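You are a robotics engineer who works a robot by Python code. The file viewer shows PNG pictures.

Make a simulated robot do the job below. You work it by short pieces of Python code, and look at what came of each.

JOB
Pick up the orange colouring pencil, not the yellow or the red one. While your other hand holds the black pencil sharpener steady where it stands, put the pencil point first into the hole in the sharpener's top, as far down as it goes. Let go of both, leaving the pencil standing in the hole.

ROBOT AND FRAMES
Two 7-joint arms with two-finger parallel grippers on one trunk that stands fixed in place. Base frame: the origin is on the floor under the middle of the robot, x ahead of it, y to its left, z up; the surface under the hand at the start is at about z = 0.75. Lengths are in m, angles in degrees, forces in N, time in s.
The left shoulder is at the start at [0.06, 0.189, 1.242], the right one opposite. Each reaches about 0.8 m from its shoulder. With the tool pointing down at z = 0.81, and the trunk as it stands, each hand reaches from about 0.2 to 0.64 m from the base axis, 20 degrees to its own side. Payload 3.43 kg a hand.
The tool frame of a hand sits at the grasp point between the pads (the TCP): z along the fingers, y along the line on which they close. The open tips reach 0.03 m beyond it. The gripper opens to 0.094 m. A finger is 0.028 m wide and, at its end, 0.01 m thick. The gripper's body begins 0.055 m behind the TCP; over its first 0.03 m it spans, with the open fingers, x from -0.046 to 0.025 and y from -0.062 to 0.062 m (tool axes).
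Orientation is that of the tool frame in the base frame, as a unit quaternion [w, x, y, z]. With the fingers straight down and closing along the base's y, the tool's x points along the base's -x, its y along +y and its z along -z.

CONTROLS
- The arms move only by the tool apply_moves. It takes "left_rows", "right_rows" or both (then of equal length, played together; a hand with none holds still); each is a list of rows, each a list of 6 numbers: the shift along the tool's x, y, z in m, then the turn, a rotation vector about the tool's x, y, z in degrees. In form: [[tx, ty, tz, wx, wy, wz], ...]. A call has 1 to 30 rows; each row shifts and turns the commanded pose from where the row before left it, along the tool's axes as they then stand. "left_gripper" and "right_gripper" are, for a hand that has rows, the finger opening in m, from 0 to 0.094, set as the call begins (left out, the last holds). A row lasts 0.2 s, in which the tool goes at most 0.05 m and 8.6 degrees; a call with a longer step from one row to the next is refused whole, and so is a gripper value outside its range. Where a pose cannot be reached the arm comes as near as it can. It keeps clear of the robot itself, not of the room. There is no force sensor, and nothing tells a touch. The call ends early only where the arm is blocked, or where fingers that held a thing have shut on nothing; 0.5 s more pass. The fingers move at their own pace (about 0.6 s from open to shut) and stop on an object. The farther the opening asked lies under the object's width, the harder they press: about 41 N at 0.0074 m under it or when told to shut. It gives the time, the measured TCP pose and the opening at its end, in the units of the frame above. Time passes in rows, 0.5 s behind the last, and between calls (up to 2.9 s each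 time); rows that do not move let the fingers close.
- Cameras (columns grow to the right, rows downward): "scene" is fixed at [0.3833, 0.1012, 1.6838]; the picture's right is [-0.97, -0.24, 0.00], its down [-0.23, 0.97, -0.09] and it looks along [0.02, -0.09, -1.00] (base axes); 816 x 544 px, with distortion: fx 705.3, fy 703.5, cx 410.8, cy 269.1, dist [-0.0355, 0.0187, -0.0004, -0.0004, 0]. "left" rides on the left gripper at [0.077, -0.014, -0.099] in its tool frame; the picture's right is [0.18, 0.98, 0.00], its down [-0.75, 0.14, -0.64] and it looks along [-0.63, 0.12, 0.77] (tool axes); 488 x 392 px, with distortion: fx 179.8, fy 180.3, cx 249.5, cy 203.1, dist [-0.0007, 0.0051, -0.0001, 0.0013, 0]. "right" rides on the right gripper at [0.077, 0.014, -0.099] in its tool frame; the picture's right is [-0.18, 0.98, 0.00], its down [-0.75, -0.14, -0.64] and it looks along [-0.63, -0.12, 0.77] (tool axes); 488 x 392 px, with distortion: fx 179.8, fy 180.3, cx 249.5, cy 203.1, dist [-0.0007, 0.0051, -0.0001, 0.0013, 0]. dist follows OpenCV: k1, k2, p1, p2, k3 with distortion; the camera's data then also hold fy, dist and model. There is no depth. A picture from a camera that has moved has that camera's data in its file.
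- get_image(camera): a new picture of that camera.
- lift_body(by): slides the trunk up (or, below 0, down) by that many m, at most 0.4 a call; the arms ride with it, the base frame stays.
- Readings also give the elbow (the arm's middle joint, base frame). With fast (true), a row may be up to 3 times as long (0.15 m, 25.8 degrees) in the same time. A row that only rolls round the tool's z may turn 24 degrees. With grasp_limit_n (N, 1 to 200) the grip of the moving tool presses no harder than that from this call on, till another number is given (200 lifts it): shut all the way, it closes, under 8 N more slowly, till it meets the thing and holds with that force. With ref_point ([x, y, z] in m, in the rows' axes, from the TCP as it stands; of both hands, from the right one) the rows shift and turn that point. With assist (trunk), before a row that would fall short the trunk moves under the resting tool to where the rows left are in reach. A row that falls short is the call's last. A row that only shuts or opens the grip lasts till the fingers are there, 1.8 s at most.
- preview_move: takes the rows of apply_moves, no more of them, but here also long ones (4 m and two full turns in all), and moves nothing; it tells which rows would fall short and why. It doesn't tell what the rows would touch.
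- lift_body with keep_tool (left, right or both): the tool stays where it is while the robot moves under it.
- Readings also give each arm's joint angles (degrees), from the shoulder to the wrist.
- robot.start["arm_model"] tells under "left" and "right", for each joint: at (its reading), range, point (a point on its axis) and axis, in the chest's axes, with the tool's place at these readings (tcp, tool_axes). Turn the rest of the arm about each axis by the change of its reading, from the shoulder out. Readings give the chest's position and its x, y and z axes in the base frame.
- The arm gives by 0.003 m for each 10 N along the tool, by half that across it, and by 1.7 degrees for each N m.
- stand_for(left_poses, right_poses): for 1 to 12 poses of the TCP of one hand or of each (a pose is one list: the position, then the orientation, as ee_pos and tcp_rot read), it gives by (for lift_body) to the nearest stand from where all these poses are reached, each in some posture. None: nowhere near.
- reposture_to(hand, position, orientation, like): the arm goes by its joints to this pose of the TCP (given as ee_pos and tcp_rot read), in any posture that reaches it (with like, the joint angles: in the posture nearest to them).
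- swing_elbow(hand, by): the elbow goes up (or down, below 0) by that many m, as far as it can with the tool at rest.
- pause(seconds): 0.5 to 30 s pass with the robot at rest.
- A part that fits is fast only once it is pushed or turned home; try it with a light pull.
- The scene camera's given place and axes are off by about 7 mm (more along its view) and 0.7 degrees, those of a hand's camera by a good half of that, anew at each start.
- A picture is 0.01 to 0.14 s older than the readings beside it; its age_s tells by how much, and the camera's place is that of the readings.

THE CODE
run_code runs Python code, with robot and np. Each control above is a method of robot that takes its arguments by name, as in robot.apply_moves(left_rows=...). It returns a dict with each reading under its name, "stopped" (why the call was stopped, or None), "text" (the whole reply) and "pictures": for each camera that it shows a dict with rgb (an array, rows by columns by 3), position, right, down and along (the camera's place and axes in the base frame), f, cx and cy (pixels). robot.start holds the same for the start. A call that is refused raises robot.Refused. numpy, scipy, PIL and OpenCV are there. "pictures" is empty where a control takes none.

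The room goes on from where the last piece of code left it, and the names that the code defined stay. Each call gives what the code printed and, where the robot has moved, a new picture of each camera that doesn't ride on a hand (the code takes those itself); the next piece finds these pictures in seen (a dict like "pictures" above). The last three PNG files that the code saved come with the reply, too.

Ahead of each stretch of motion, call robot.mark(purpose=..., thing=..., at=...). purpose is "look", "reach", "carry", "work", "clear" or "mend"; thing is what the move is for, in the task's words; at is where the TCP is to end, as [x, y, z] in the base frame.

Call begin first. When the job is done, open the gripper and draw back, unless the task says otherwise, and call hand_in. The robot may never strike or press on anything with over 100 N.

Request:
begin()

```text
The code runs in /workdir/runs/start0.
time_s: 0.0
left_ee_pos: [0.3756, 0.2325, 1.055]
left_tcp_rot: [-0.001, 0.001, 1.0, 0.0]
left_gripper_width: 0.094
left_joint angles: [7.9, 12.4, 29.9, 111.8, 0.0, 25.8, -7.9]
left_elbow: [0.2256, 0.2132, 1.4917]
right_ee_pos: [0.506, -0.1114, 1.0653]
right_tcp_rot: [-0.002, 0.0, 1.0, 0.0]
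right_gripper_width: 0.0938
right_joint angles: [-9.9, 37.2, 12.3, 87.0, 0.0, 43.4, 9.9]
right_elbow: [0.2966, -0.1484, 1.4473]
trunk travel left (down, up): [-0.814, 0.176]
chest position: [0.0026, -0.0003, 1.2412]
chest axes: [[1.0, -0.0002, -0.0018], [0.0002, 1.0, -0.0004], [0.0018, 0.0004, 1.0]]
at 0 s; pictures: scene
```

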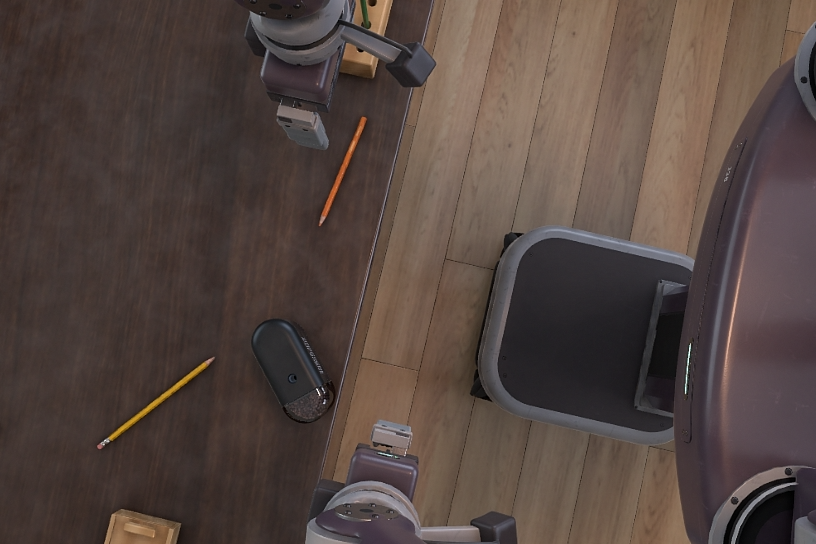

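```python
from PIL import Image
import cv2
print(robot.start.keys())
print(robot.start['arm_model'])
pics={}
for c in ['scene','left','right']:
    r=robot.get_image(camera=c)
    p=r['pictures'][c]; pics[c]=p
    print({k:v for k,v in p.items() if k!='rgb'})
Image.fromarray(pics['left']['rgb']).resize((976,784),Image.LANCZOS).save('l.png')
Image.fromarray(pics['right']['rgb']).resize((976,784),Image.LANCZOS).save('r.png')
s=Image.fromarray(pics['scene']['rgb'])
a=s.crop((230,300,360,440)).resize((780,840),Image.BICUBIC)
b=s.crop((280,100,410,240)).resize((780,840),Image.BICUBIC)
o=Image.new('RGB',(1560,840)); o.paste(a,(0,0)); o.paste(b,(780,0)); o.save('s.png')
```

```text
dict_keys(['stopped', 'text', 'time_s', 'left_ee_pos', 'left_tcp_rot', 'left_gripper_width', 'left_joint angles', 'left_elbow', 'right_ee_pos', 'right_tcp_rot', 'right_gripper_width', 'right_joint angles', 'right_elbow', 'trunk travel left (down, up)', 'chest position', 'chest axes', 'pictures', 'arm_model'])
{'left': {'at': [7.88, 12.44, 29.93, 111.8, 0.01, 25.78, -7.89], 'range': [[-129.0, 129.0], [-18.0, 155.0], [-26.0, 95.0], [2.0, 147.0], [-164.0, 164.0], [-115.0, 55.0], [-172.0, 172.0]], 'point': [[0.058, 0.1884, -0.0994], [0.0578, 0.1884, 0.0006], [0.0914, 0.193, 0.1557], [0.2226, 0.2112, 0.2498], [0.291, 0.2206, 0.1871], [0.3706, 0.2317, 0.0217], [0.3708, 0.2317, -0.0483]], 'axis': [[-0.0018, -0.0004, 1.0], [-0.137, 0.9906, 0.0001], [-0.137, 0.9906, 0.0001], [-0.137, 0.9906, 0.0001], [-0.4331, -0.06, 0.8994], [-0.1371, 0.9906, 0.0001], [-0.0025, -0.0004, 1.0]], 'slides': [False, False, False, False, False, False, False], 'tcp': [0.3711, 0.2317, -0.1833], 'tool_axes': [[-1.0, 0.0002, -0.0025], [0.0002, 1.0, 0.0004], [0.0025, 0.0004, -1.0]]}, 'right': {'at': [-9.86, 37.24, 12.31, 87.02, -0.02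, 43.39, 9.88], 'range': [[-129.0, 129.0], [-18.0, 155.0], [-26.0, 95.0], [2.0, 147.0], [-164.0, 164.0], [-115.0, 55.0], [-172.0, 172.0]], 'point': [[0.058, -0.1892, -0.0996], [0.0578, -0.1893, 0.0004], [0.1522, -0.1729, 0.127], [0.2933, -0.1483, 0.2039], [0.3768, -0.1338, 0.165], [0.5016, -0.1121, 0.0317], [0.5018, -0.1121, -0.0383]], 'axis': [[0.0018, 0.0004, -1.0], [-0.1713, 0.9852, 0.0], [-0.1713, 0.9852, 0.0], [-0.1713, 0.9852, 0.0], [0.6787, 0.118, -0.7249], [-0.1715, 0.9852, -0.0002], [0.0026, 0.0003, -1.0]], 'slides': [False, False, False, False, False, False, False], 'tcp': [0.5021, -0.1121, -0.1733], 'tool_axes': [[-1.0, 0.0001, -0.0026], [0.0001, 1.0, 0.0003], [0.0026, 0.0003, -1.0]]}}
{'position': array([0.3833, 0.1012, 1.6838]), 'right': array([-0.9717, -0.236 ,  0.    ]), 'down': array([-0.235 ,  0.9674, -0.094 ]), 'along': array([ 0.0222, -0.0914, -0.9956]), 'f': 705.3, 'cx': 410.8, 'cy': 269.1, 'fy': 703.5, 'dist': array([-0.0355,  0.0187, -0.0004, -0.0004,  0.    ]), 'model': 'radial', 'age_s': 0.108}
{'position': array([0.2969, 0.2196, 1.1555]), 'right': array([-0.1827,  0.9832,  0.0016]), 'down': array([0.7543, 0.1391, 0.6416]), 'along': array([ 0.6306,  0.1184, -0.7671]), 'f': 179.8, 'cx': 249.5, 'cy': 203.1, 'fy': 180.3, 'dist': array([-0.0007,  0.0051, -0.0001,  0.0013,  0.    ]), 'model': 'radial', 'age_s': 0.087}
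{'position': array([ 0.4278, -0.0977,  1.1666]), 'right': array([ 0.1835,  0.9831, -0.0013]), 'down': array([ 0.754 , -0.1399,  0.6418]), 'along': array([ 0.6307, -0.1187, -0.7669]), 'f': 179.8, 'cx': 249.5, 'cy': 203.1, 'fy': 180.3, 'dist': array([-0.0007,  0.0051, -0.0001,  0.0013,  0.    ]), 'model': 'radial', 'age_s': 0.111}
at 0 s; pictures: l.png, r.png, s.png
```

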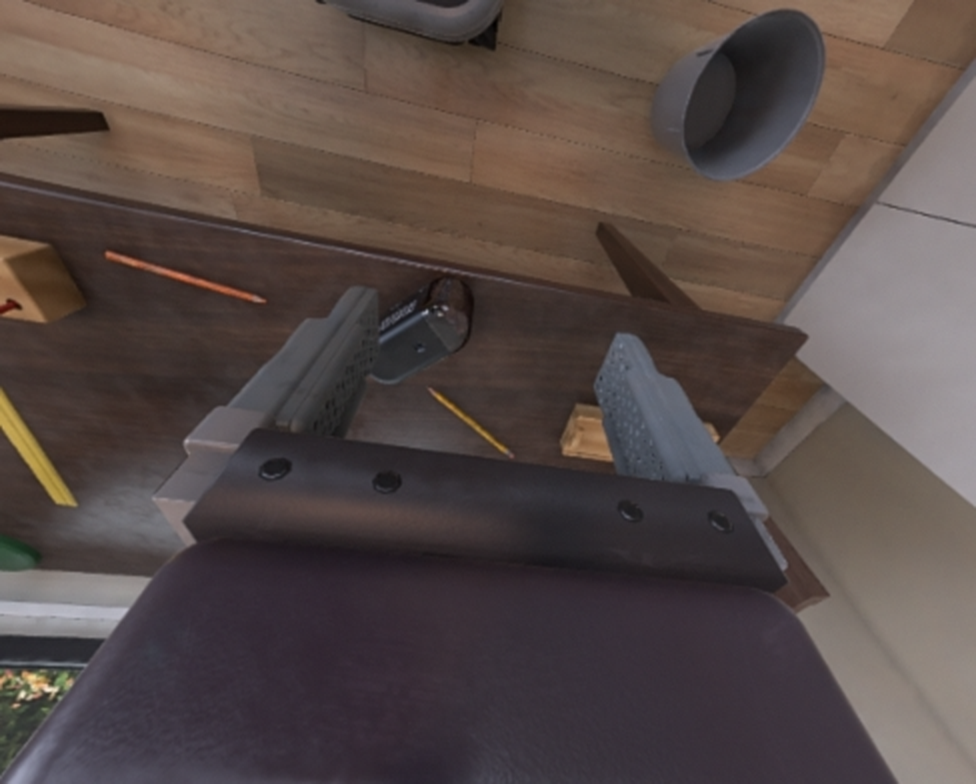

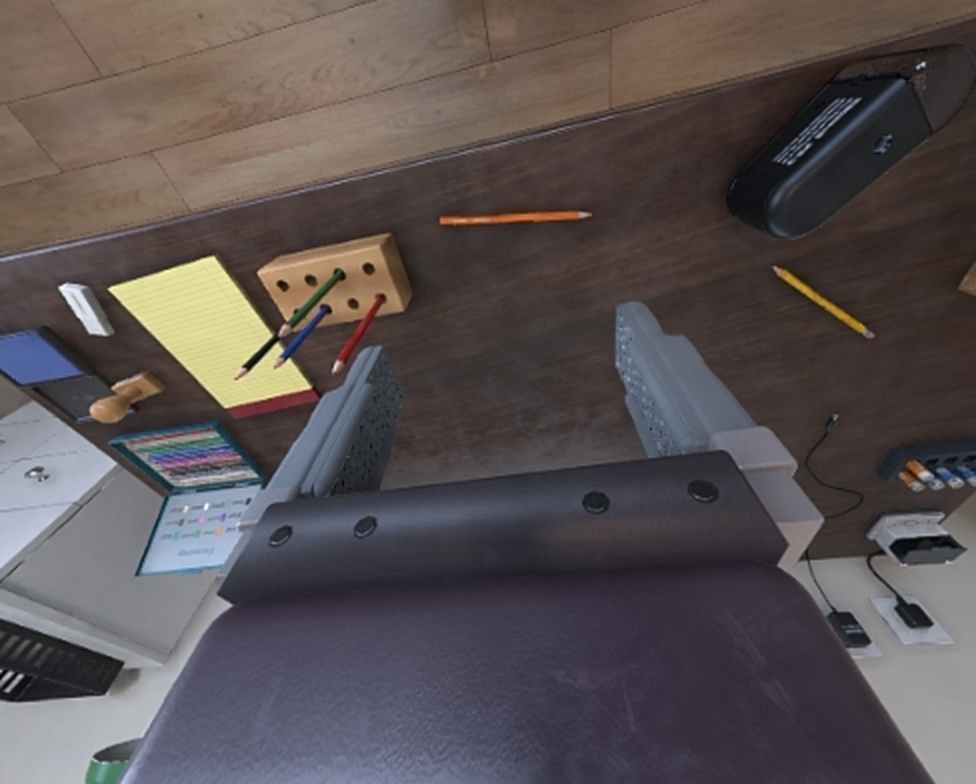

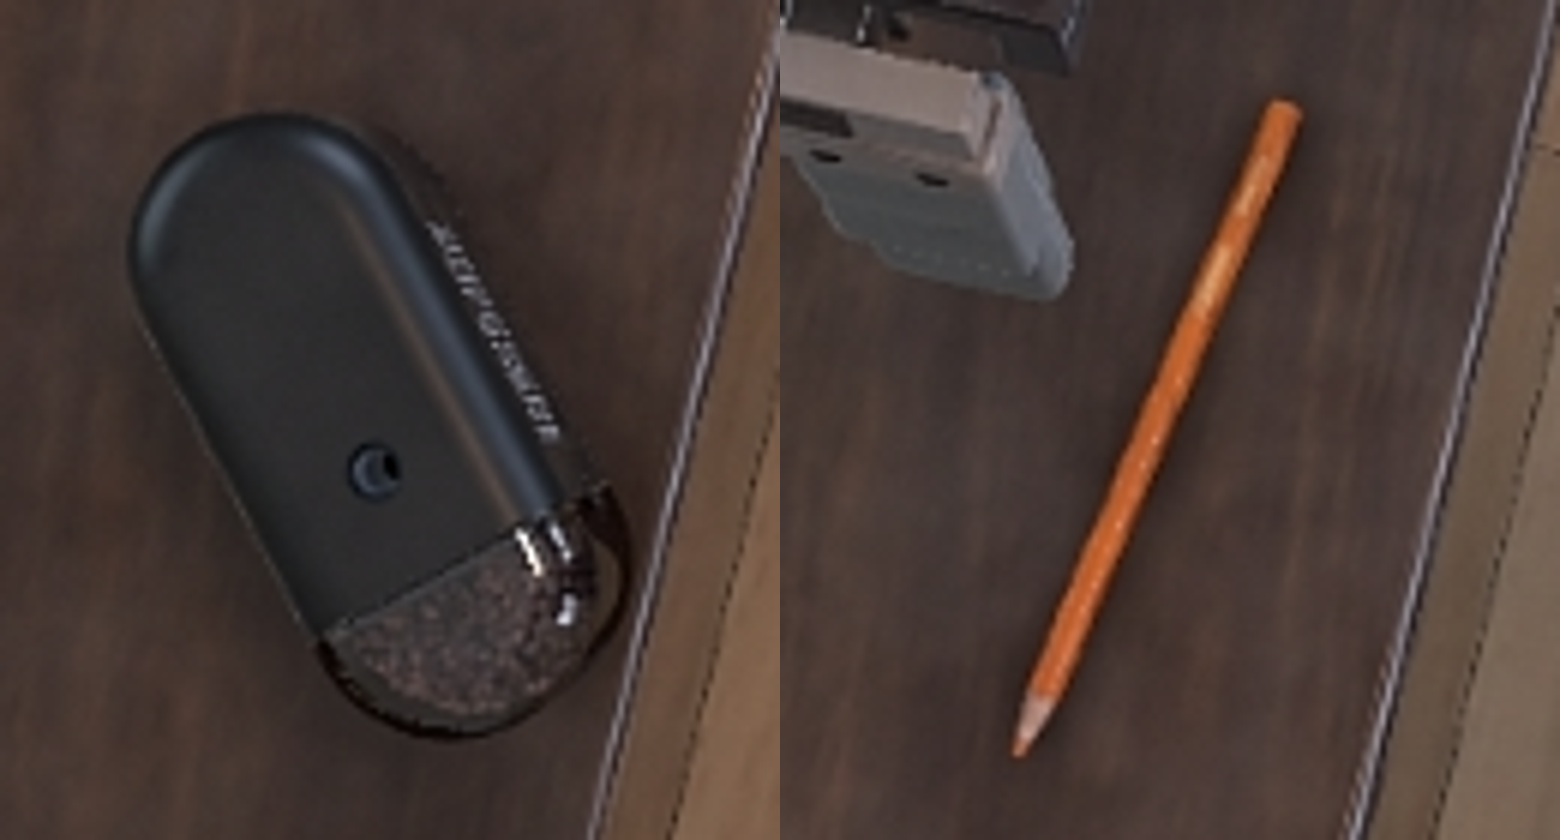

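```python
from scipy.spatial.transform import Rotation as Rot
np.set_printoptions(precision=4,suppress=True)
def K(p): return np.array([[p['f'],0,p['cx']],[0,p.get('fy',p['f']),p['cy']],[0,0,1.]])
def Rc(p):
    R=np.array([p['right'],p['down'],p['along']]).T
    U,S,V=np.linalg.svd(R); return U@V
def ray(p,uv):
    n=cv2.undistortPoints(np.array([[uv]],float),K(p),np.array(p['dist'],float))[0,0]
    d=Rc(p)@np.array([n[0],n[1],1]); return np.array(p['position']),d/np.linalg.norm(d)
def onz(p,uv,z):
    o,d=ray(p,uv); return o+d*(z-o[2])/d[2]
def proj(p,X):
    X=np.atleast_2d(np.array(X,float)); Xc=(X-p['position'])@Rc(p)
    uv,_=cv2.projectPoints(Xc,np.zeros(3),np.zeros(3),K(p),np.array(p['dist'],float)); return uv[:,0]
def tri(obs):
    A=np.zeros((3,3));b=np.zeros(3);rs=[ray(p,uv) for p,uv in obs]
    for o,d in rs:
        M=np.eye(3)-np.outer(d,d);A+=M;b+=M@o
    X=np.linalg.solve(A,b)
    return X,[float(np.linalg.norm(np.cross(X-o,d))) for o,d in rs]
def crop(p,box,s,name=None,gamma=1.0):
    a=p['rgb'].astype(float)/255
    im=Image.fromarray((a**gamma*255).astype(np.uint8)).crop(box)
    im=im.resize((im.width*s,im.height*s),Image.BICUBIC)
    if name: im.save(name)
    return im
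def un(box,s,uv): return (box[0]+(uv[0]+.5)/s-.5, box[1]+(uv[1]+.5)/s-.5)
crop(pics['right'],(200,10,488,140),5,'r.png',0.7)
crop(pics['left'],(40,110,270,240),6,'l.png',0.7)
pics0=dict(pics)
```

```text
at 0 s; pictures: r.png, l.png
```

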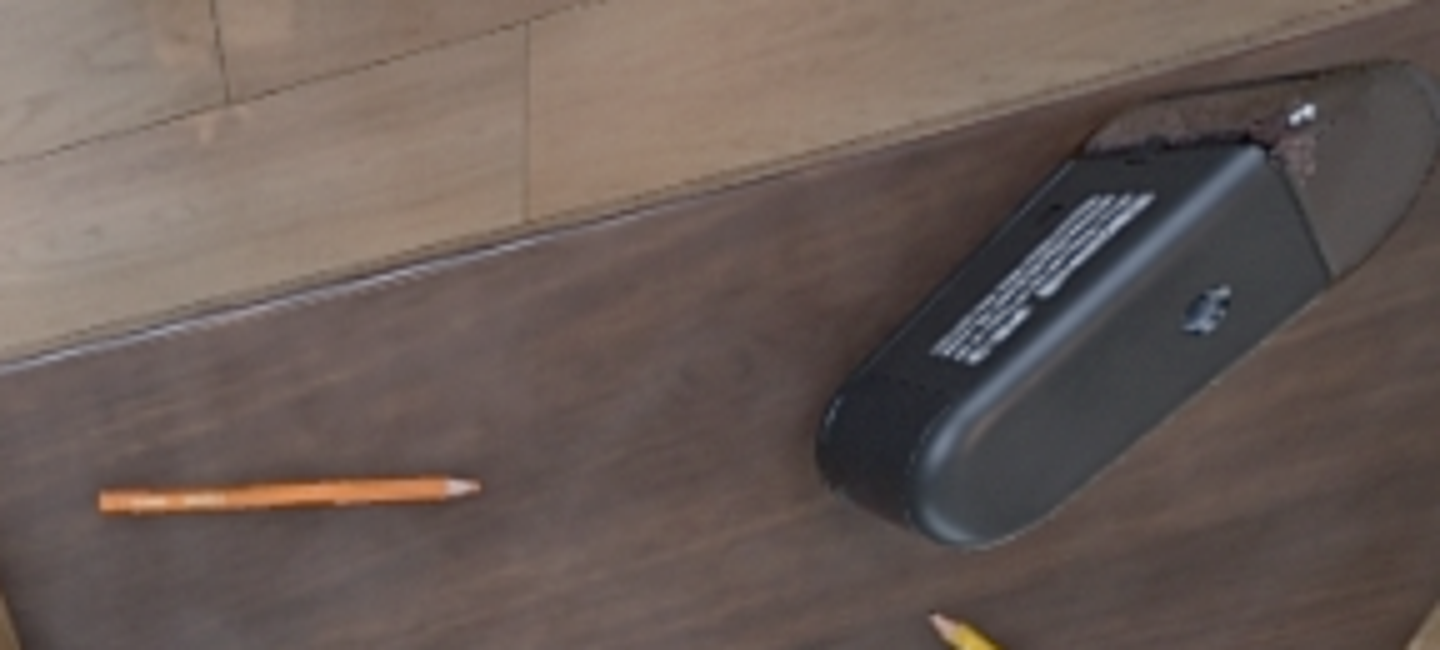

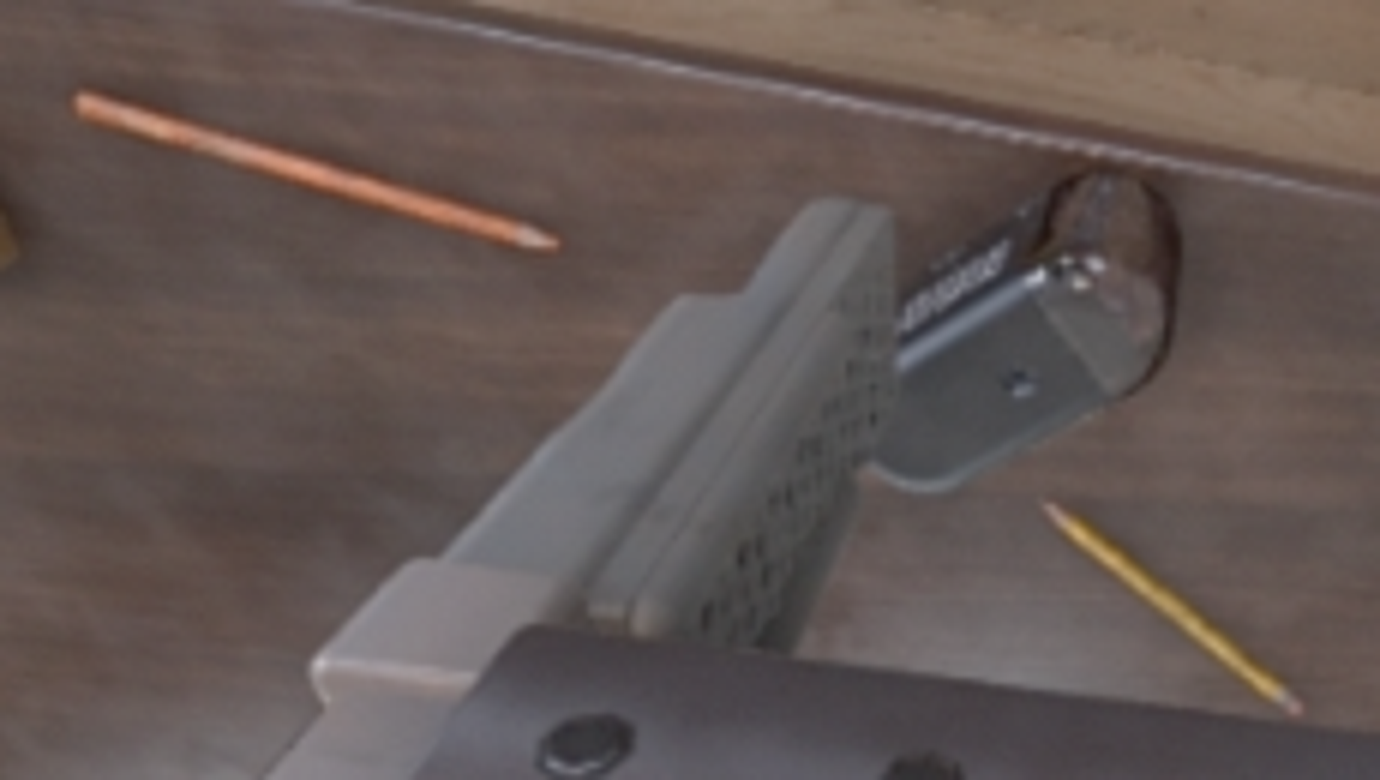

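```python
S,L,R_=pics0['scene'],pics0['left'],pics0['right']
rb=lambda uv:un((200,10),5,uv); lb=lambda uv:un((40,110),6,uv)
sa=lambda uv:un((230,300),6,uv); sb=lambda uv:un((280,100),6,(uv[0]-780,uv[1]))
obs0={'tip':[(S,sb((1017,757))),(L,lb((562,245))),(R_,rb((483,487)))],
'butt':[(S,sb((1286,102))),(L,lb((76,101))),(R_,rb((99,503)))],
'hole':[(S,sa((374,470))),(L,lb((1018,382))),(R_,rb((1207,310)))],
'ytip':[(S,(214.5,357)),(L,lb((1043,503))),(R_,rb((931,615)))],
'ybutt':[(S,(98,447.5)),(L,lb((1300,712))),(R_,(873/2-.25,337/2-.25))]}
for k,o in obs0.items():
    print(k,tri(o),'\n   ',tri(o[1:])[0],tri([o[0],o[1]])[0],tri([o[0],o[2]])[0])
    print('   z.754',[onz(p,uv,.754) for p,uv in o])
for uv in [(250,112),(128,250),(315,640),(560,512),(400,200),(470,738),(190,140),(545,700)]:
    print(uv,onz(S,sa(uv),.82))
for uv in [(390,235),(412,300),(258,272),(335,372),(380,298),(280,335),(340,273)]:
    print(uv,onz(R_,(uv[0]/2,uv[1]/2),.78))
```

```text
tip (array([ 0.5328, -0.0178,  0.7418]), [0.007289952188073197, 0.008449977251179217, 0.0012039728483773443]) 
    [ 0.5286 -0.0196  0.7452] [ 0.5327 -0.0185  0.7403] [ 0.5393 -0.0146  0.7267]
   z.754 [array([ 0.5365, -0.0118,  0.754 ]), array([ 0.5189, -0.0153,  0.754 ]), array([ 0.5308, -0.0194,  0.754 ])]
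butt (array([ 0.5088, -0.1794,  0.742 ]), [0.008992661697979736, 0.009614629432072407, 0.0008537190321076177]) 
    [ 0.5045 -0.181   0.7435] [ 0.5081 -0.1788  0.7426] [ 0.5243 -0.1935  0.6747]
   z.754 [array([ 0.5148, -0.1712,  0.754 ]), array([ 0.4943, -0.172 ,  0.754 ]), array([ 0.5073, -0.1773,  0.754 ])]
hole (array([0.5055, 0.1788, 0.8296]), [0.007130618204100803, 0.007247249942450217, 0.0008792174544021837]) 
    [0.5014 0.1743 0.8335] [0.5073 0.1785 0.8252] [0.5088 0.1853 0.8226]
   z.754 [array([0.5212, 0.1918, 0.754 ]), array([0.5481, 0.1622, 0.754 ]), array([0.5222, 0.2417, 0.754 ])]
ytip (array([0.6254, 0.1831, 0.7428]), [0.008652752696126425, 0.009504940676363628, 0.000969748785357861]) 
    [0.6185 0.1768 0.75  ] [0.6274 0.1827 0.7385] [0.6323 0.1921 0.7307]
   z.754 [array([0.627 , 0.1896, 0.754 ]), array([0.6107, 0.1763, 0.754 ]), array([0.6206, 0.1767, 0.754 ])]
ybutt (array([0.7463, 0.335 , 0.7438]), [0.007223863309430559, 0.00941669070405019, 0.002453245876271575]) 
    [0.7366 0.3254 0.7524] [0.7514 0.3363 0.735 ] [0.751  0.3433 0.7393]
   z.754 [array([0.7448, 0.3397, 0.754 ]), array([0.7289, 0.3231, 0.754 ]), array([0.7403, 0.328 , 0.754 ])]
(250, 112) [0.5542 0.1211 0.82  ]
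(128, 250) [0.5713 0.1542 0.82  ]
(315, 640) [0.5145 0.2212 0.82  ]
(560, 512) [0.4727 0.1846 0.82  ]
(400, 200) [0.5199 0.1312 0.82  ]
(470, 738) [0.4792 0.2327 0.82  ]
(190, 140) [0.5647 0.1295 0.82  ]
(545, 700) [0.4664 0.2218 0.82  ]
(390, 235) [ 0.5061 -0.2243  0.78  ]
(412, 300) [ 0.5751 -0.2254  0.78  ]
(258, 272) [ 0.5151 -0.3772  0.78  ]
(335, 372) [ 0.6499 -0.3569  0.78  ]
(380, 298) [ 0.5663 -0.2599  0.78  ]
(280, 335) [ 0.5879 -0.3968  0.78  ]
(340, 273) [ 0.5321 -0.2912  0.78  ]
at 0 s; pictures: none, as the robot has not moved
```

```python
def q2R(q): return Rot.from_quat([q[1],q[2],q[3],q[0]]).as_matrix()
def R2q(R):
    q=Rot.from_matrix(R).as_quat(); return [q[3],q[0],q[1],q[2]]
def frame(x,z):
    z=np.array(z,float);z/=np.linalg.norm(z);x=np.array(x,float);x-=z*(x@z);x/=np.linalg.norm(x)
    return np.array([x,np.cross(z,x),z]).T
def az(a,el=0):
    a,el=np.radians([a,el]); return np.array([np.cos(a)*np.cos(el),np.sin(a)*np.cos(el),np.sin(el)])
AM=robot.start['arm_model']; CH=np.array(robot.start['chest position'])
def fk(h,q):
    m=AM[h];R=np.eye(3);t=np.zeros(3);pts=[]
    for i in range(7):
        a=np.array(m['axis'][i]);a/=np.linalg.norm(a);p=np.array(m['point'][i])
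        pts.append(R@p+t+CH)
        Ri=Rot.from_rotvec(a*np.radians(q[i]-m['at'][i])).as_matrix()
        t=R@(p-Ri@p)+t;R=R@Ri
    return R@np.array(m['tcp'])+t+CH,R@np.array(m['tool_axes']).T,np.array(pts)
from scipy.optimize import least_squares
def ik(h,p,R,q0,w=2e-5):
    rg=np.array(AM[h]['range']);q0=np.clip(q0,rg[:,0]+.1,rg[:,1]-.1)
    def f(q):
        a,b,_=fk(h,q);return np.r_[a-p,0.2*Rot.from_matrix(R.T@b).as_rotvec(),w*(q-q0)]
    s=least_squares(f,q0,bounds=(rg[:,0],rg[:,1]));return s.x,np.linalg.norm(s.fun[:6])
def sols(h,p,R):
    out=[]
    for j5 in (-120,-50,50,120):
        for j6 in (-60,30):
            for j7 in (-120,0,120):
                q0=np.array(AM[h]['at']);q0[4:]=j5,j6,j7
                q,e=ik(h,np.array(p),R,q0)
                if e<2e-3 and not any(np.abs(q-o).max()<40 for o in out): out.append(q)
    return np.round(out)
for el in (-15,-25):
    print('left up',el,sols('left',[.495,.193,.795],frame([0,0,1],az(-54,el))))
print('right grasp',sols('right',[.52,-.1,.775],frame(az(81.5),[0,0,-1])))
for a in (45,60,75,90):
    print('right ins',a,sols('right',np.array([.505,.179,.92])-.027*az(a),frame([0,0,-1],az(a,-5))))
crop(R_,(110,130,420,300),5,'r.png',0.8)
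crop(R_,(100,100,220,200),10,'l.png',0.8)
crop(S,(240,0,440,160),6,'s.png',0.8)
```

```text
left up -15 [[  27.   99.   22.   50.  -84.  -74. -170.]]
left up -25 [[  26.   89.   28.   55.  -84.  -64. -170.]]
right grasp [[-11.  88.   6.  60.  -0.  27. 110.]]
right ins 45 [[-36.  77.  26.  74.  -9. -83.   0.]]
right ins 60 [[-27.  80.  23.  71. -33. -79.   4.]]
right ins 75 [[-21.  85.  17.  63. -56. -76.  13.]]
right ins 90 [[-17.  98.   1.  53. -77. -78.  27.]]
at 0 s; pictures: r.png, l.png, s.png
```

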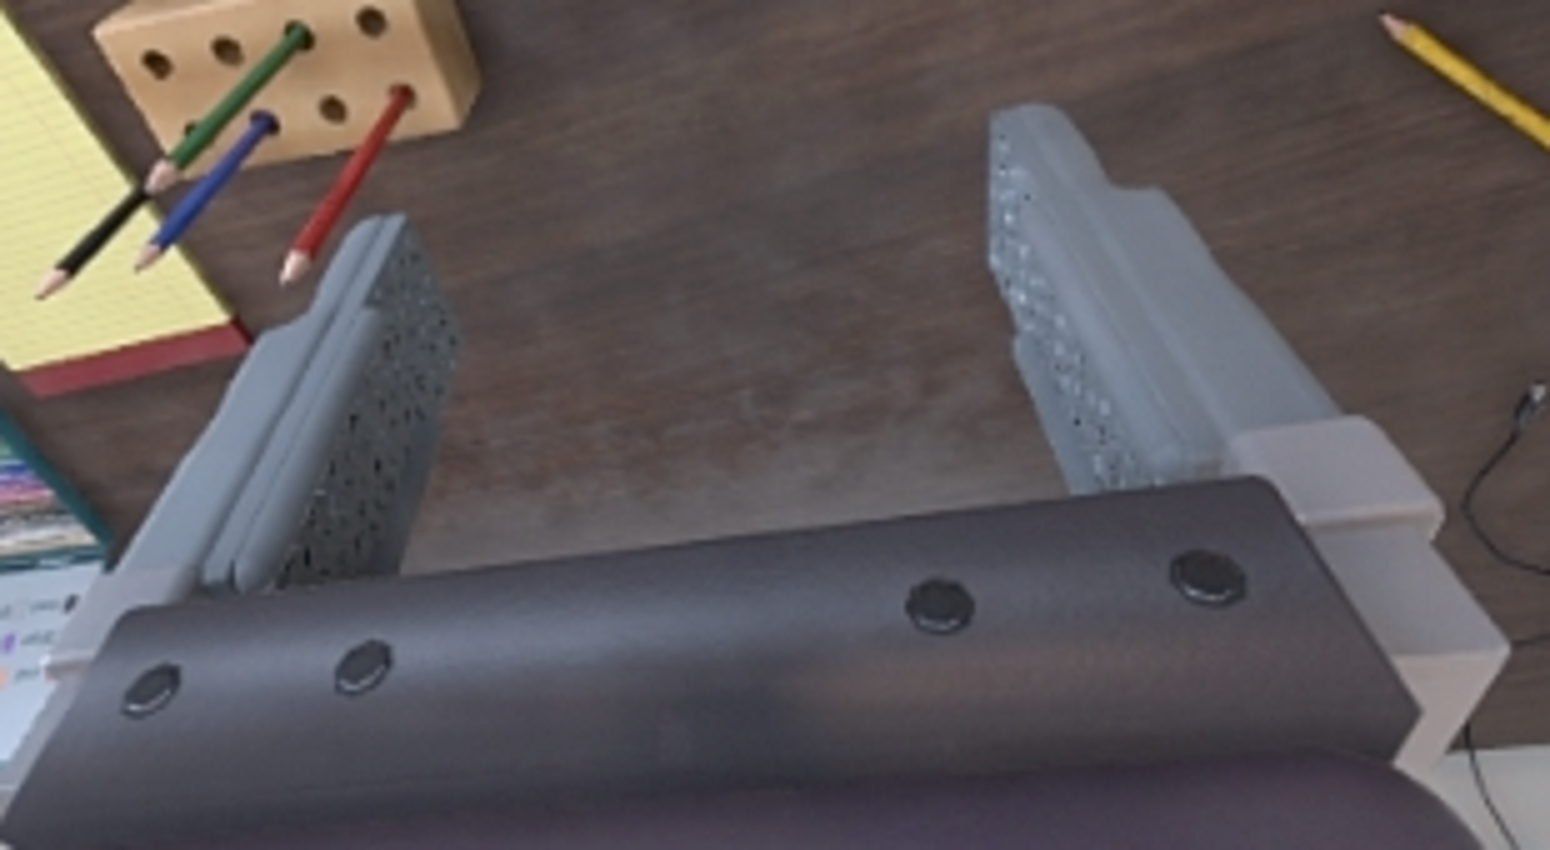

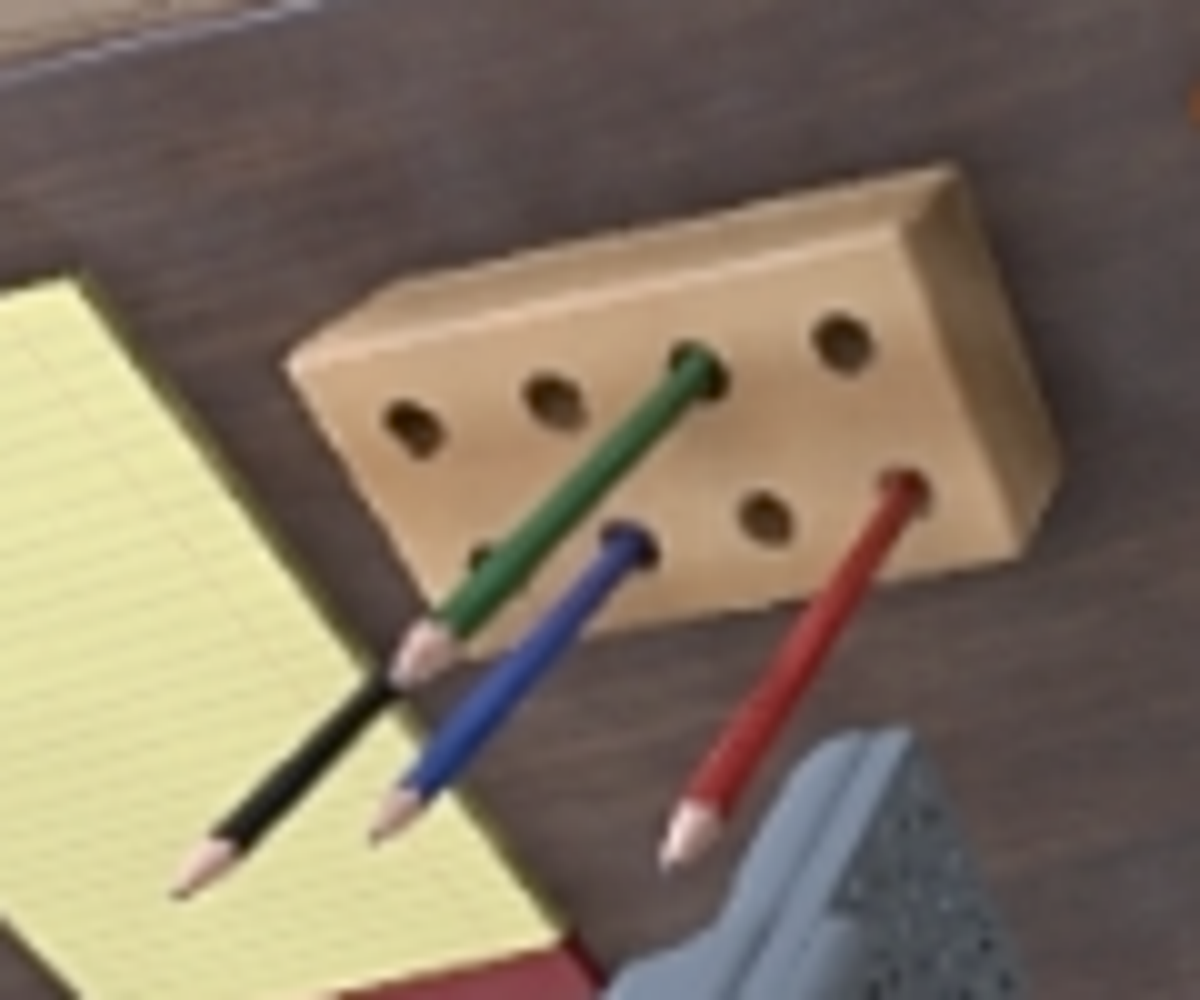

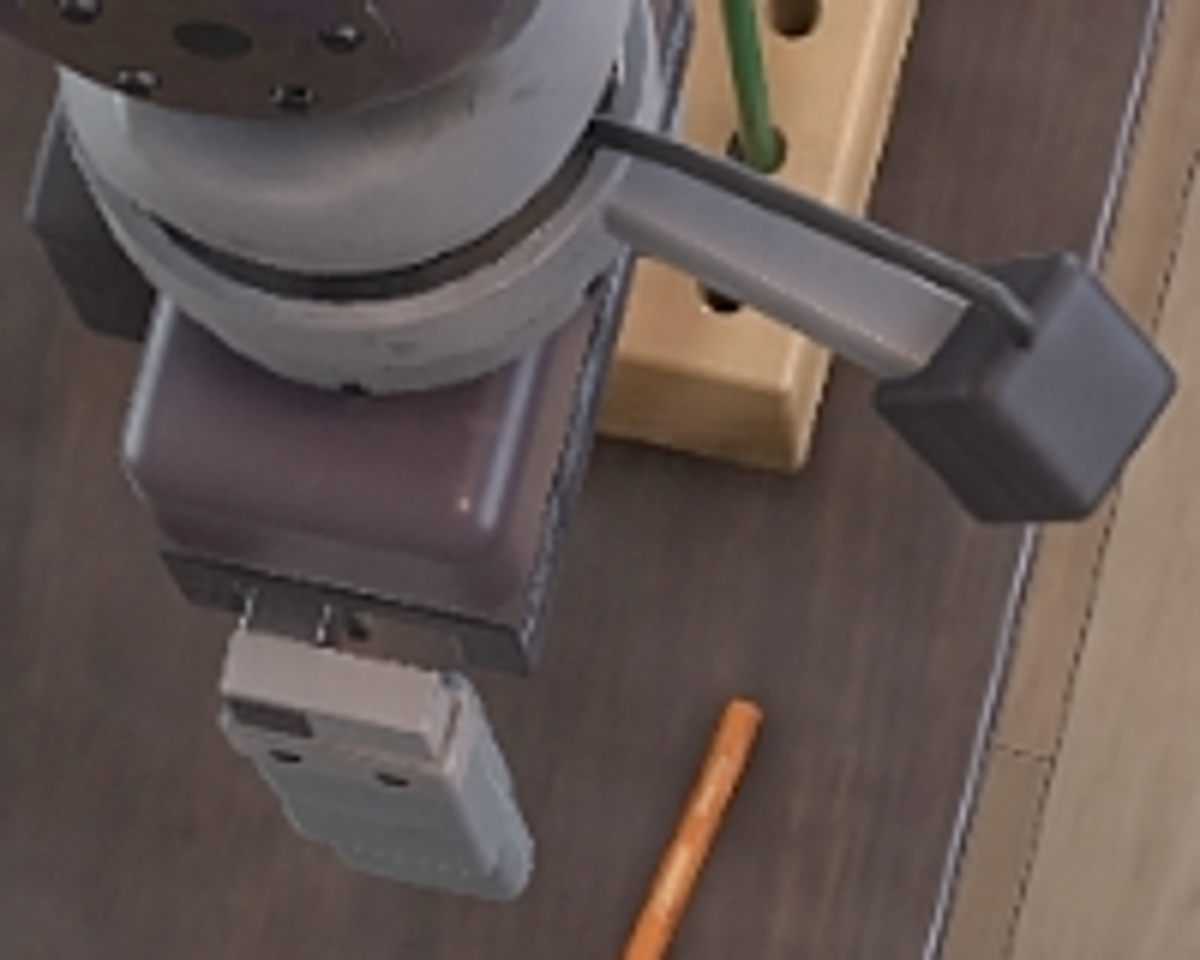

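```python
from scipy.spatial.transform import Slerp
st=robot.start
def pose(r,h): return np.array(r[h+'_ee_pos'],float),q2R(r[h+'_tcp_rot'])
cmd={h:pose(st,h) for h in ('left','right')}
def ease(s): return s*s*(3-2*s)
def line(a,b,n,rot_end=1.0):
    sl=Slerp([0,1],Rot.from_matrix([a[1],b[1]]));out=[]
    for i in range(1,n+1):
        s=i/n; out.append((a[0]+(b[0]-a[0])*ease(s),sl(ease(min(1,s/rot_end))).as_matrix()))
    return out
def rows(a,path):
    out=[];p,R=a
    for p2,R2 in path:
        out.append([*map(float,R.T@(p2-p)),*map(float,np.degrees(Rot.from_matrix(R.T@R2).as_rotvec()))]);p,R=p2,R2
    return out
def mx(r):
    r=np.array(r);return np.linalg.norm(r[:,:3],axis=1).max(),np.linalg.norm(r[:,3:],axis=1).max()
def go(left=None,right=None,preview=False,**kw):
    global st
    a={}
    for h,pa in (('left',left),('right',right)):
        if pa is not None: a[h+'_rows']=rows(cmd[h],pa);print(h,len(pa),mx(a[h+'_rows']))
    if preview:
        print(robot.preview_move(**a)['text']);return
    st=robot.apply_moves(**a,**kw);print(st['text'])
    for h,pa in (('left',left),('right',right)):
        if pa is not None:
            cmd[h]=pa[-1];p,R=pose(st,h)
            print(h,'err',p-cmd[h][0],np.degrees(Rot.from_matrix(R@cmd[h][1].T).as_rotvec()))
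shots=[{'st':robot.start,**pics0}]
def snap():
    d={'st':st}
    for c in ['scene','left','right']: d[c]=robot.get_image(camera=c)['pictures'][c]
    shots.append(d);return d
tip=np.array([.532,-.018,.747]);butt=np.array([.509,-.179,.747]);dp=(tip-butt)/np.linalg.norm(tip-butt)
g=tip-dp*.088
Rpre=(np.array([g[0],g[1],.85]),frame(dp,[0,0,-1]))
hole=np.array([.505,.179,.83])
RL=frame([0,0,1],az(-54,-20))
Lg=hole-az(-54)*.022;Lg[2]=.795
Lpre=(Lg-RL[:,2]*.095+[0,0,.02],RL)
pl=line(cmd['left'],Lpre,25);pr=line(cmd['right'],Rpre,25)
go(left=pl,right=pr,preview=True)
q=np.array(AM['left']['at'])
for p,R in pl+line(Lpre,(Lg,RL),3):
    q,e=ik('left',p,R,q);print(np.round(q),round(e,4))
print(robot.preview_move(left_rows=rows(cmd['left'],pl+line(Lpre,(Lg,RL),4)))['text'])
```

```text
left 25 (np.float64(0.013205068947487894), np.float64(8.179268342114629))
right 25 (np.float64(0.01294216145812037), np.float64(5.884677897736542))
left hand would fall short: row 15, 16, 17, 18, 19, 20, 21, 23 (row 15: joint 6 at its end (1 is at the shoulder); short by 0.004 m and 2.0 degrees; another posture of the arm reaches the last pose; with assist the robot looks for a place from which the rows are in reach)
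[  8.  14.  30. 111.   1.  26.  -8.] 0.0
[  9.  14.  30. 110.   3.  27. -10.] 0.0
[ 10.  16.  30. 109.   6.  28. -11.] 0.0
[ 11.  18.  30. 107.  10.  29. -13.] 0.0
[ 13.  20.  30. 105.  14.  31. -15.] 0.0
[ 15.  23.  30. 103.  19.  33. -16.] 0.0
[ 17.  26.  30. 100.  23.  35. -17.] 0.0
[ 19.  29.  30.  98.  28.  38. -18.] 0.0
[ 22.  33.  31.  95.  32.  41. -18.] 0.0
[ 24.  36.  30.  92.  37.  44. -17.] 0.0
[ 26.  41.  30.  89.  41.  47. -16.] 0.0
[ 29.  45.  30.  86.  45.  50. -15.] 0.0
[ 31.  49.  30.  83.  49.  53. -13.] 0.0
[ 33.  56.  23.  85.  53.  55. -13.] 0.0
[ 34.  77. -11. 104.  59.  55. -14.] 0.0026
[ 35.  80. -12. 105.  65.  55. -14.] 0.0103
[ 36.  82. -12. 105.  70.  55. -13.] 0.0179
[ 37.  84. -12. 104.  74.  55. -11.] 0.0251
[ 37.  86. -12. 104.  78.  55.  -9.] 0.0318
[ 38.  87. -12. 104.  81.  55.  -7.] 0.0377
[ 38.  89. -12. 103.  84.  55.  -5.] 0.0427
[ 38.  90. -12. 103.  86.  55.  -3.] 0.0468
[ 38.  91. -12. 102.  87.  55.  -2.] 0.0497
[ 38.  91. -12. 102.  88.  55.  -1.] 0.0515
[ 38.  91. -12. 102.  89.  55.  -1.] 0.0521
[34. 67. 44. 63. 90. 55.  7.] 0.0518
[26. 68. 84.  2. 90. 55. 27.] 0.0454
[23. 75. 78.  2. 93. 55. 27.] 0.0405
left hand would fall short: row 15, 16, 17, 18, 19, 20, 21, 23 (row 15: joint 6 at its end (1 is at the shoulder); short by 0.004 m and 2.0 degrees; another posture of the arm reaches the last pose; with assist the robot looks for a place from which the rows are in reach)
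at 0 s; pictures: scene
```

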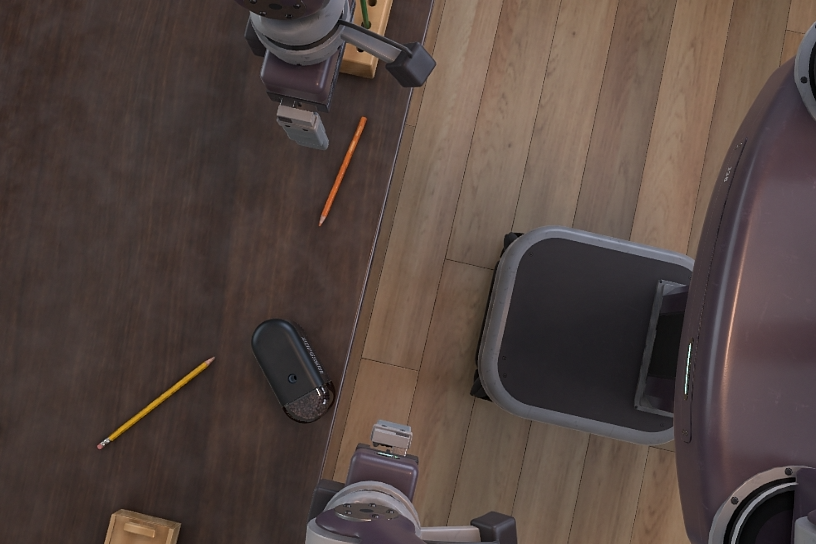

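```python
for q0 in ([27,80,60,10,-84,-70,-150],[27,90,25,55,-84,-70,-160],[27,115,-20,70,-84,-70,-160]):
    for P in (Lpre,(Lg,RL)):
        q,e=ik('left',P[0],P[1],np.array(q0,float));print(np.round(q),round(e,4))
qa=np.array(AM['left']['at']);qb,e=ik('left',Lpre[0],Lpre[1],np.array([40,80,30,65,-84,-70,-165.]))
print(qb,e)
n=28
def jp(s):
    q=qa+(qb-qa)*ease(s);return q
pl=[fk('left',jp(i/n))[:2] for i in range(1,n+1)]
for p,R in pl[::3]:print(p,R[:,2])
go(left=pl,preview=True)
print(robot.stand_for(left_poses=[[*Lpre[0],*R2q(RL)],[*Lg,*R2q(RL)]])['text'])
```

```text
[  42.   69.   72.   17. -103.  -74. -157.] 0.0
[  27.   87.   59.   10.  -91.  -68. -155.] 0.0
[  42.   77.   37.   59.  -98.  -71. -172.] 0.0
[  27.   93.   26.   52.  -85.  -69. -170.] 0.0
[  42.  108.  -26.   93. -100.  -71. -172.] 0.0127
[  27.  118.  -26.   82.  -85.  -69. -172.] 0.0046
[  41.7357   77.283    36.6518   58.5637  -98.4083  -70.8836 -172.    ] 8.342211620133595e-06
[0.3754 0.2329 1.057 ] [ 0.0072  0.0038 -1.    ]
[0.3981 0.253  1.0442] [ 0.0729  0.0462 -0.9963]
[0.4397 0.2871 1.0202] [ 0.2036  0.098  -0.9741]
[0.4866 0.3201 0.9882] [ 0.3735  0.0982 -0.9224]
[0.5226 0.338  0.9509] [ 0.5374  0.0025 -0.8433]
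[0.5339 0.335  0.9129] [ 0.6445 -0.184  -0.7421]
[0.5179 0.3163 0.881 ] [ 0.67   -0.4068 -0.621 ]
[0.4848 0.2932 0.8602] [ 0.6321 -0.5988 -0.4918]
[0.453  0.2756 0.8502] [ 0.5777 -0.7196 -0.3854]
[0.4396 0.269  0.8475] [ 0.5523 -0.7602 -0.342 ]
left 28 (np.float64(0.022152714837751112), np.float64(12.755459351148579))
every row is in reach
by: -0.1
at 0 s; pictures: scene
```

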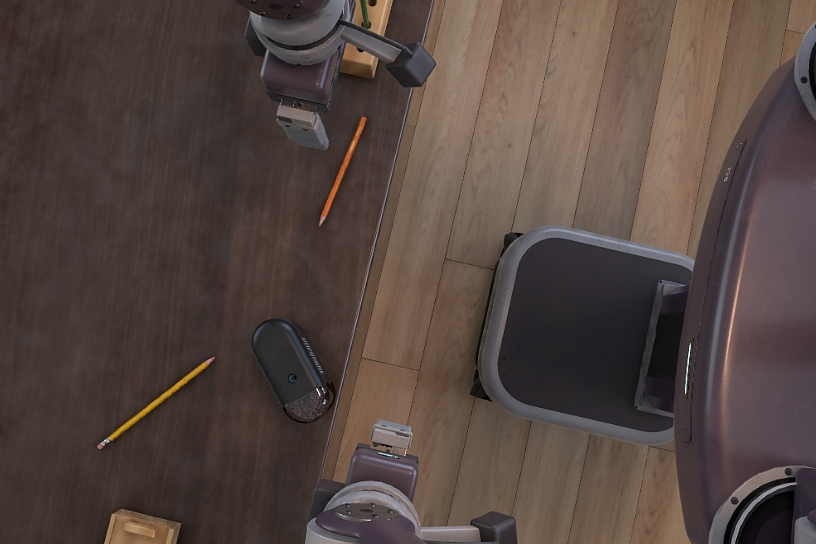

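```python
RL=frame([0,0,1],az(-54,-38))
Lg=hole-az(-54)*.027;Lg[2]=.80
RLp=frame([0,0,1],az(-54,-41))
Lpre=(Lg-az(-54)*.06+[0,0,.075],RLp)
pl=line(cmd['left'],Lpre,25);pr=line(cmd['right'],Rpre,25)
q=np.array(AM['left']['at'])
for i,(p,R) in enumerate(pl+line(Lpre,(Lg,RL),4)):
    q,e=ik('left',p,R,q)
    if i%3==0 or i>23:print(np.round(q),round(e,4))
print(Lpre[0],Lg)
go(left=pl+line(Lpre,(Lg,RL),4),right=pr+line(Rpre,(Rpre[0]-[0,0,.075],Rpre[1]),4),preview=True)
```

```text
[  8.  14.  30. 111.   1.  26.  -8.] 0.0
[ 10.  17.  30. 108.   7.  28.  -9.] 0.0
[ 14.  23.  30. 102.  19.  31.  -9.] 0.0
[19. 31. 31. 96. 33. 36. -7.] 0.0
[24. 39. 32. 90. 47. 40. -3.] 0.0
[28. 47. 34. 85. 62. 44.  1.] 0.0
[31. 53. 35. 81. 75. 46.  5.] 0.0
[31. 57. 37. 79. 85. 48.  8.] 0.0
[32. 59. 37. 78. 89. 49.  9.] 0.0
[30. 61. 37. 75. 90. 49.  8.] 0.0
[27. 67. 36. 70. 93. 50.  9.] 0.0
[25. 74. 34. 64. 95. 50.  9.] 0.0
[23. 77. 33. 62. 96. 51. 10.] 0.0
[0.4539 0.2494 0.875 ] [0.4891 0.2008 0.8   ]
left 29 (np.float64(0.03301610934926311), np.float64(7.872430874695173))
right 29 (np.float64(0.025781249999999978), np.float64(5.884677897736542))
every row is in reach
at 0 s; pictures: scene
```

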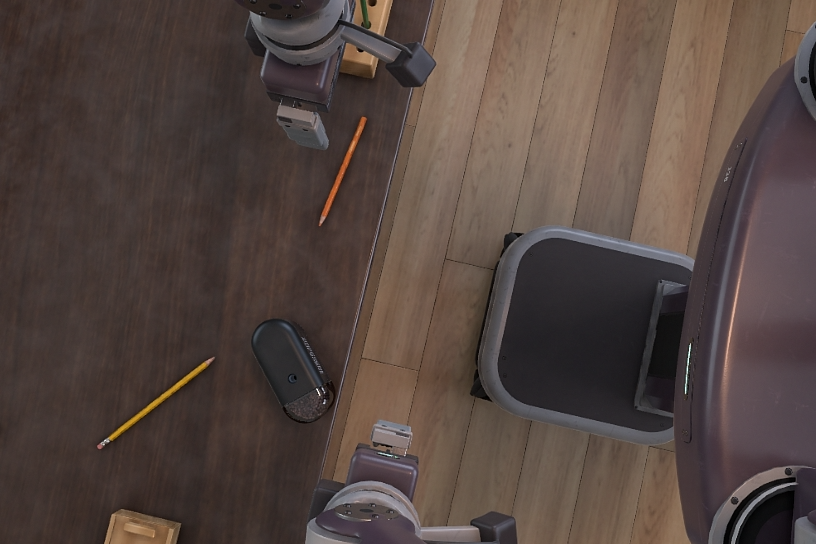

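```python
Lpre=(Lpre[0],frame([0,0,1],az(-54,-39)))
pl=line(cmd['left'],Lpre,24);pr=line(cmd['right'],Rpre,24)
robot.mark(purpose='reach',thing='orange colouring pencil',at=Rpre[0].tolist())
go(left=pl,right=pr,right_gripper=0.04)
d=snap()
crop(d['left'],(0,0,488,392),3,'l.png',.8);crop(d['right'],(0,0,488,392),3,'r.png',.8)
```

```text
left 24 (np.float64(0.012284178179760971), np.float64(8.21196853227141))
right 24 (np.float64(0.013457388472853677), np.float64(6.118946728003312))
time_s: 5.9
left_ee_pos: [0.4529, 0.2501, 0.8781]
left_tcp_rot: [0.194, 0.805, -0.409, 0.384]
left_gripper_width: 0.094
left_joint angles: [32.4, 58.2, 38.0, 78.0, 89.1, 50.8, 7.2]
left_elbow: [0.3032, 0.3443, 1.2744]
right_ee_pos: [0.5192, -0.1059, 0.8516]
right_tcp_rot: [0.001, 0.756, 0.655, 0.0]
right_gripper_width: 0.0401
right_joint angles: [-10.3, 67.7, 17.3, 67.5, -0.2, 27.4, 108.5]
right_elbow: [0.3631, -0.1317, 1.2822]
left joints allow a turn about the tool's z of: [210.0, -170.0]
right joints allow a turn about the tool's z of: [60.0, -280.0]
trunk travel left (down, up): [-0.814, 0.176]
chest position: [0.0031, 0.0007, 1.2412]
chest axes: [[1.0, 0.0, -0.0023], [0.0, 1.0, -0.001], [0.0023, 0.001, 1.0]]
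left err [-0.001   0.0007  0.0031] [ 0.0982 -0.054   0.1805]
right err [-0.0004 -0.0008  0.0016] [-0.0865 -0.0751 -0.0584]
at 6 s; pictures: scene, l.png, r.png
```

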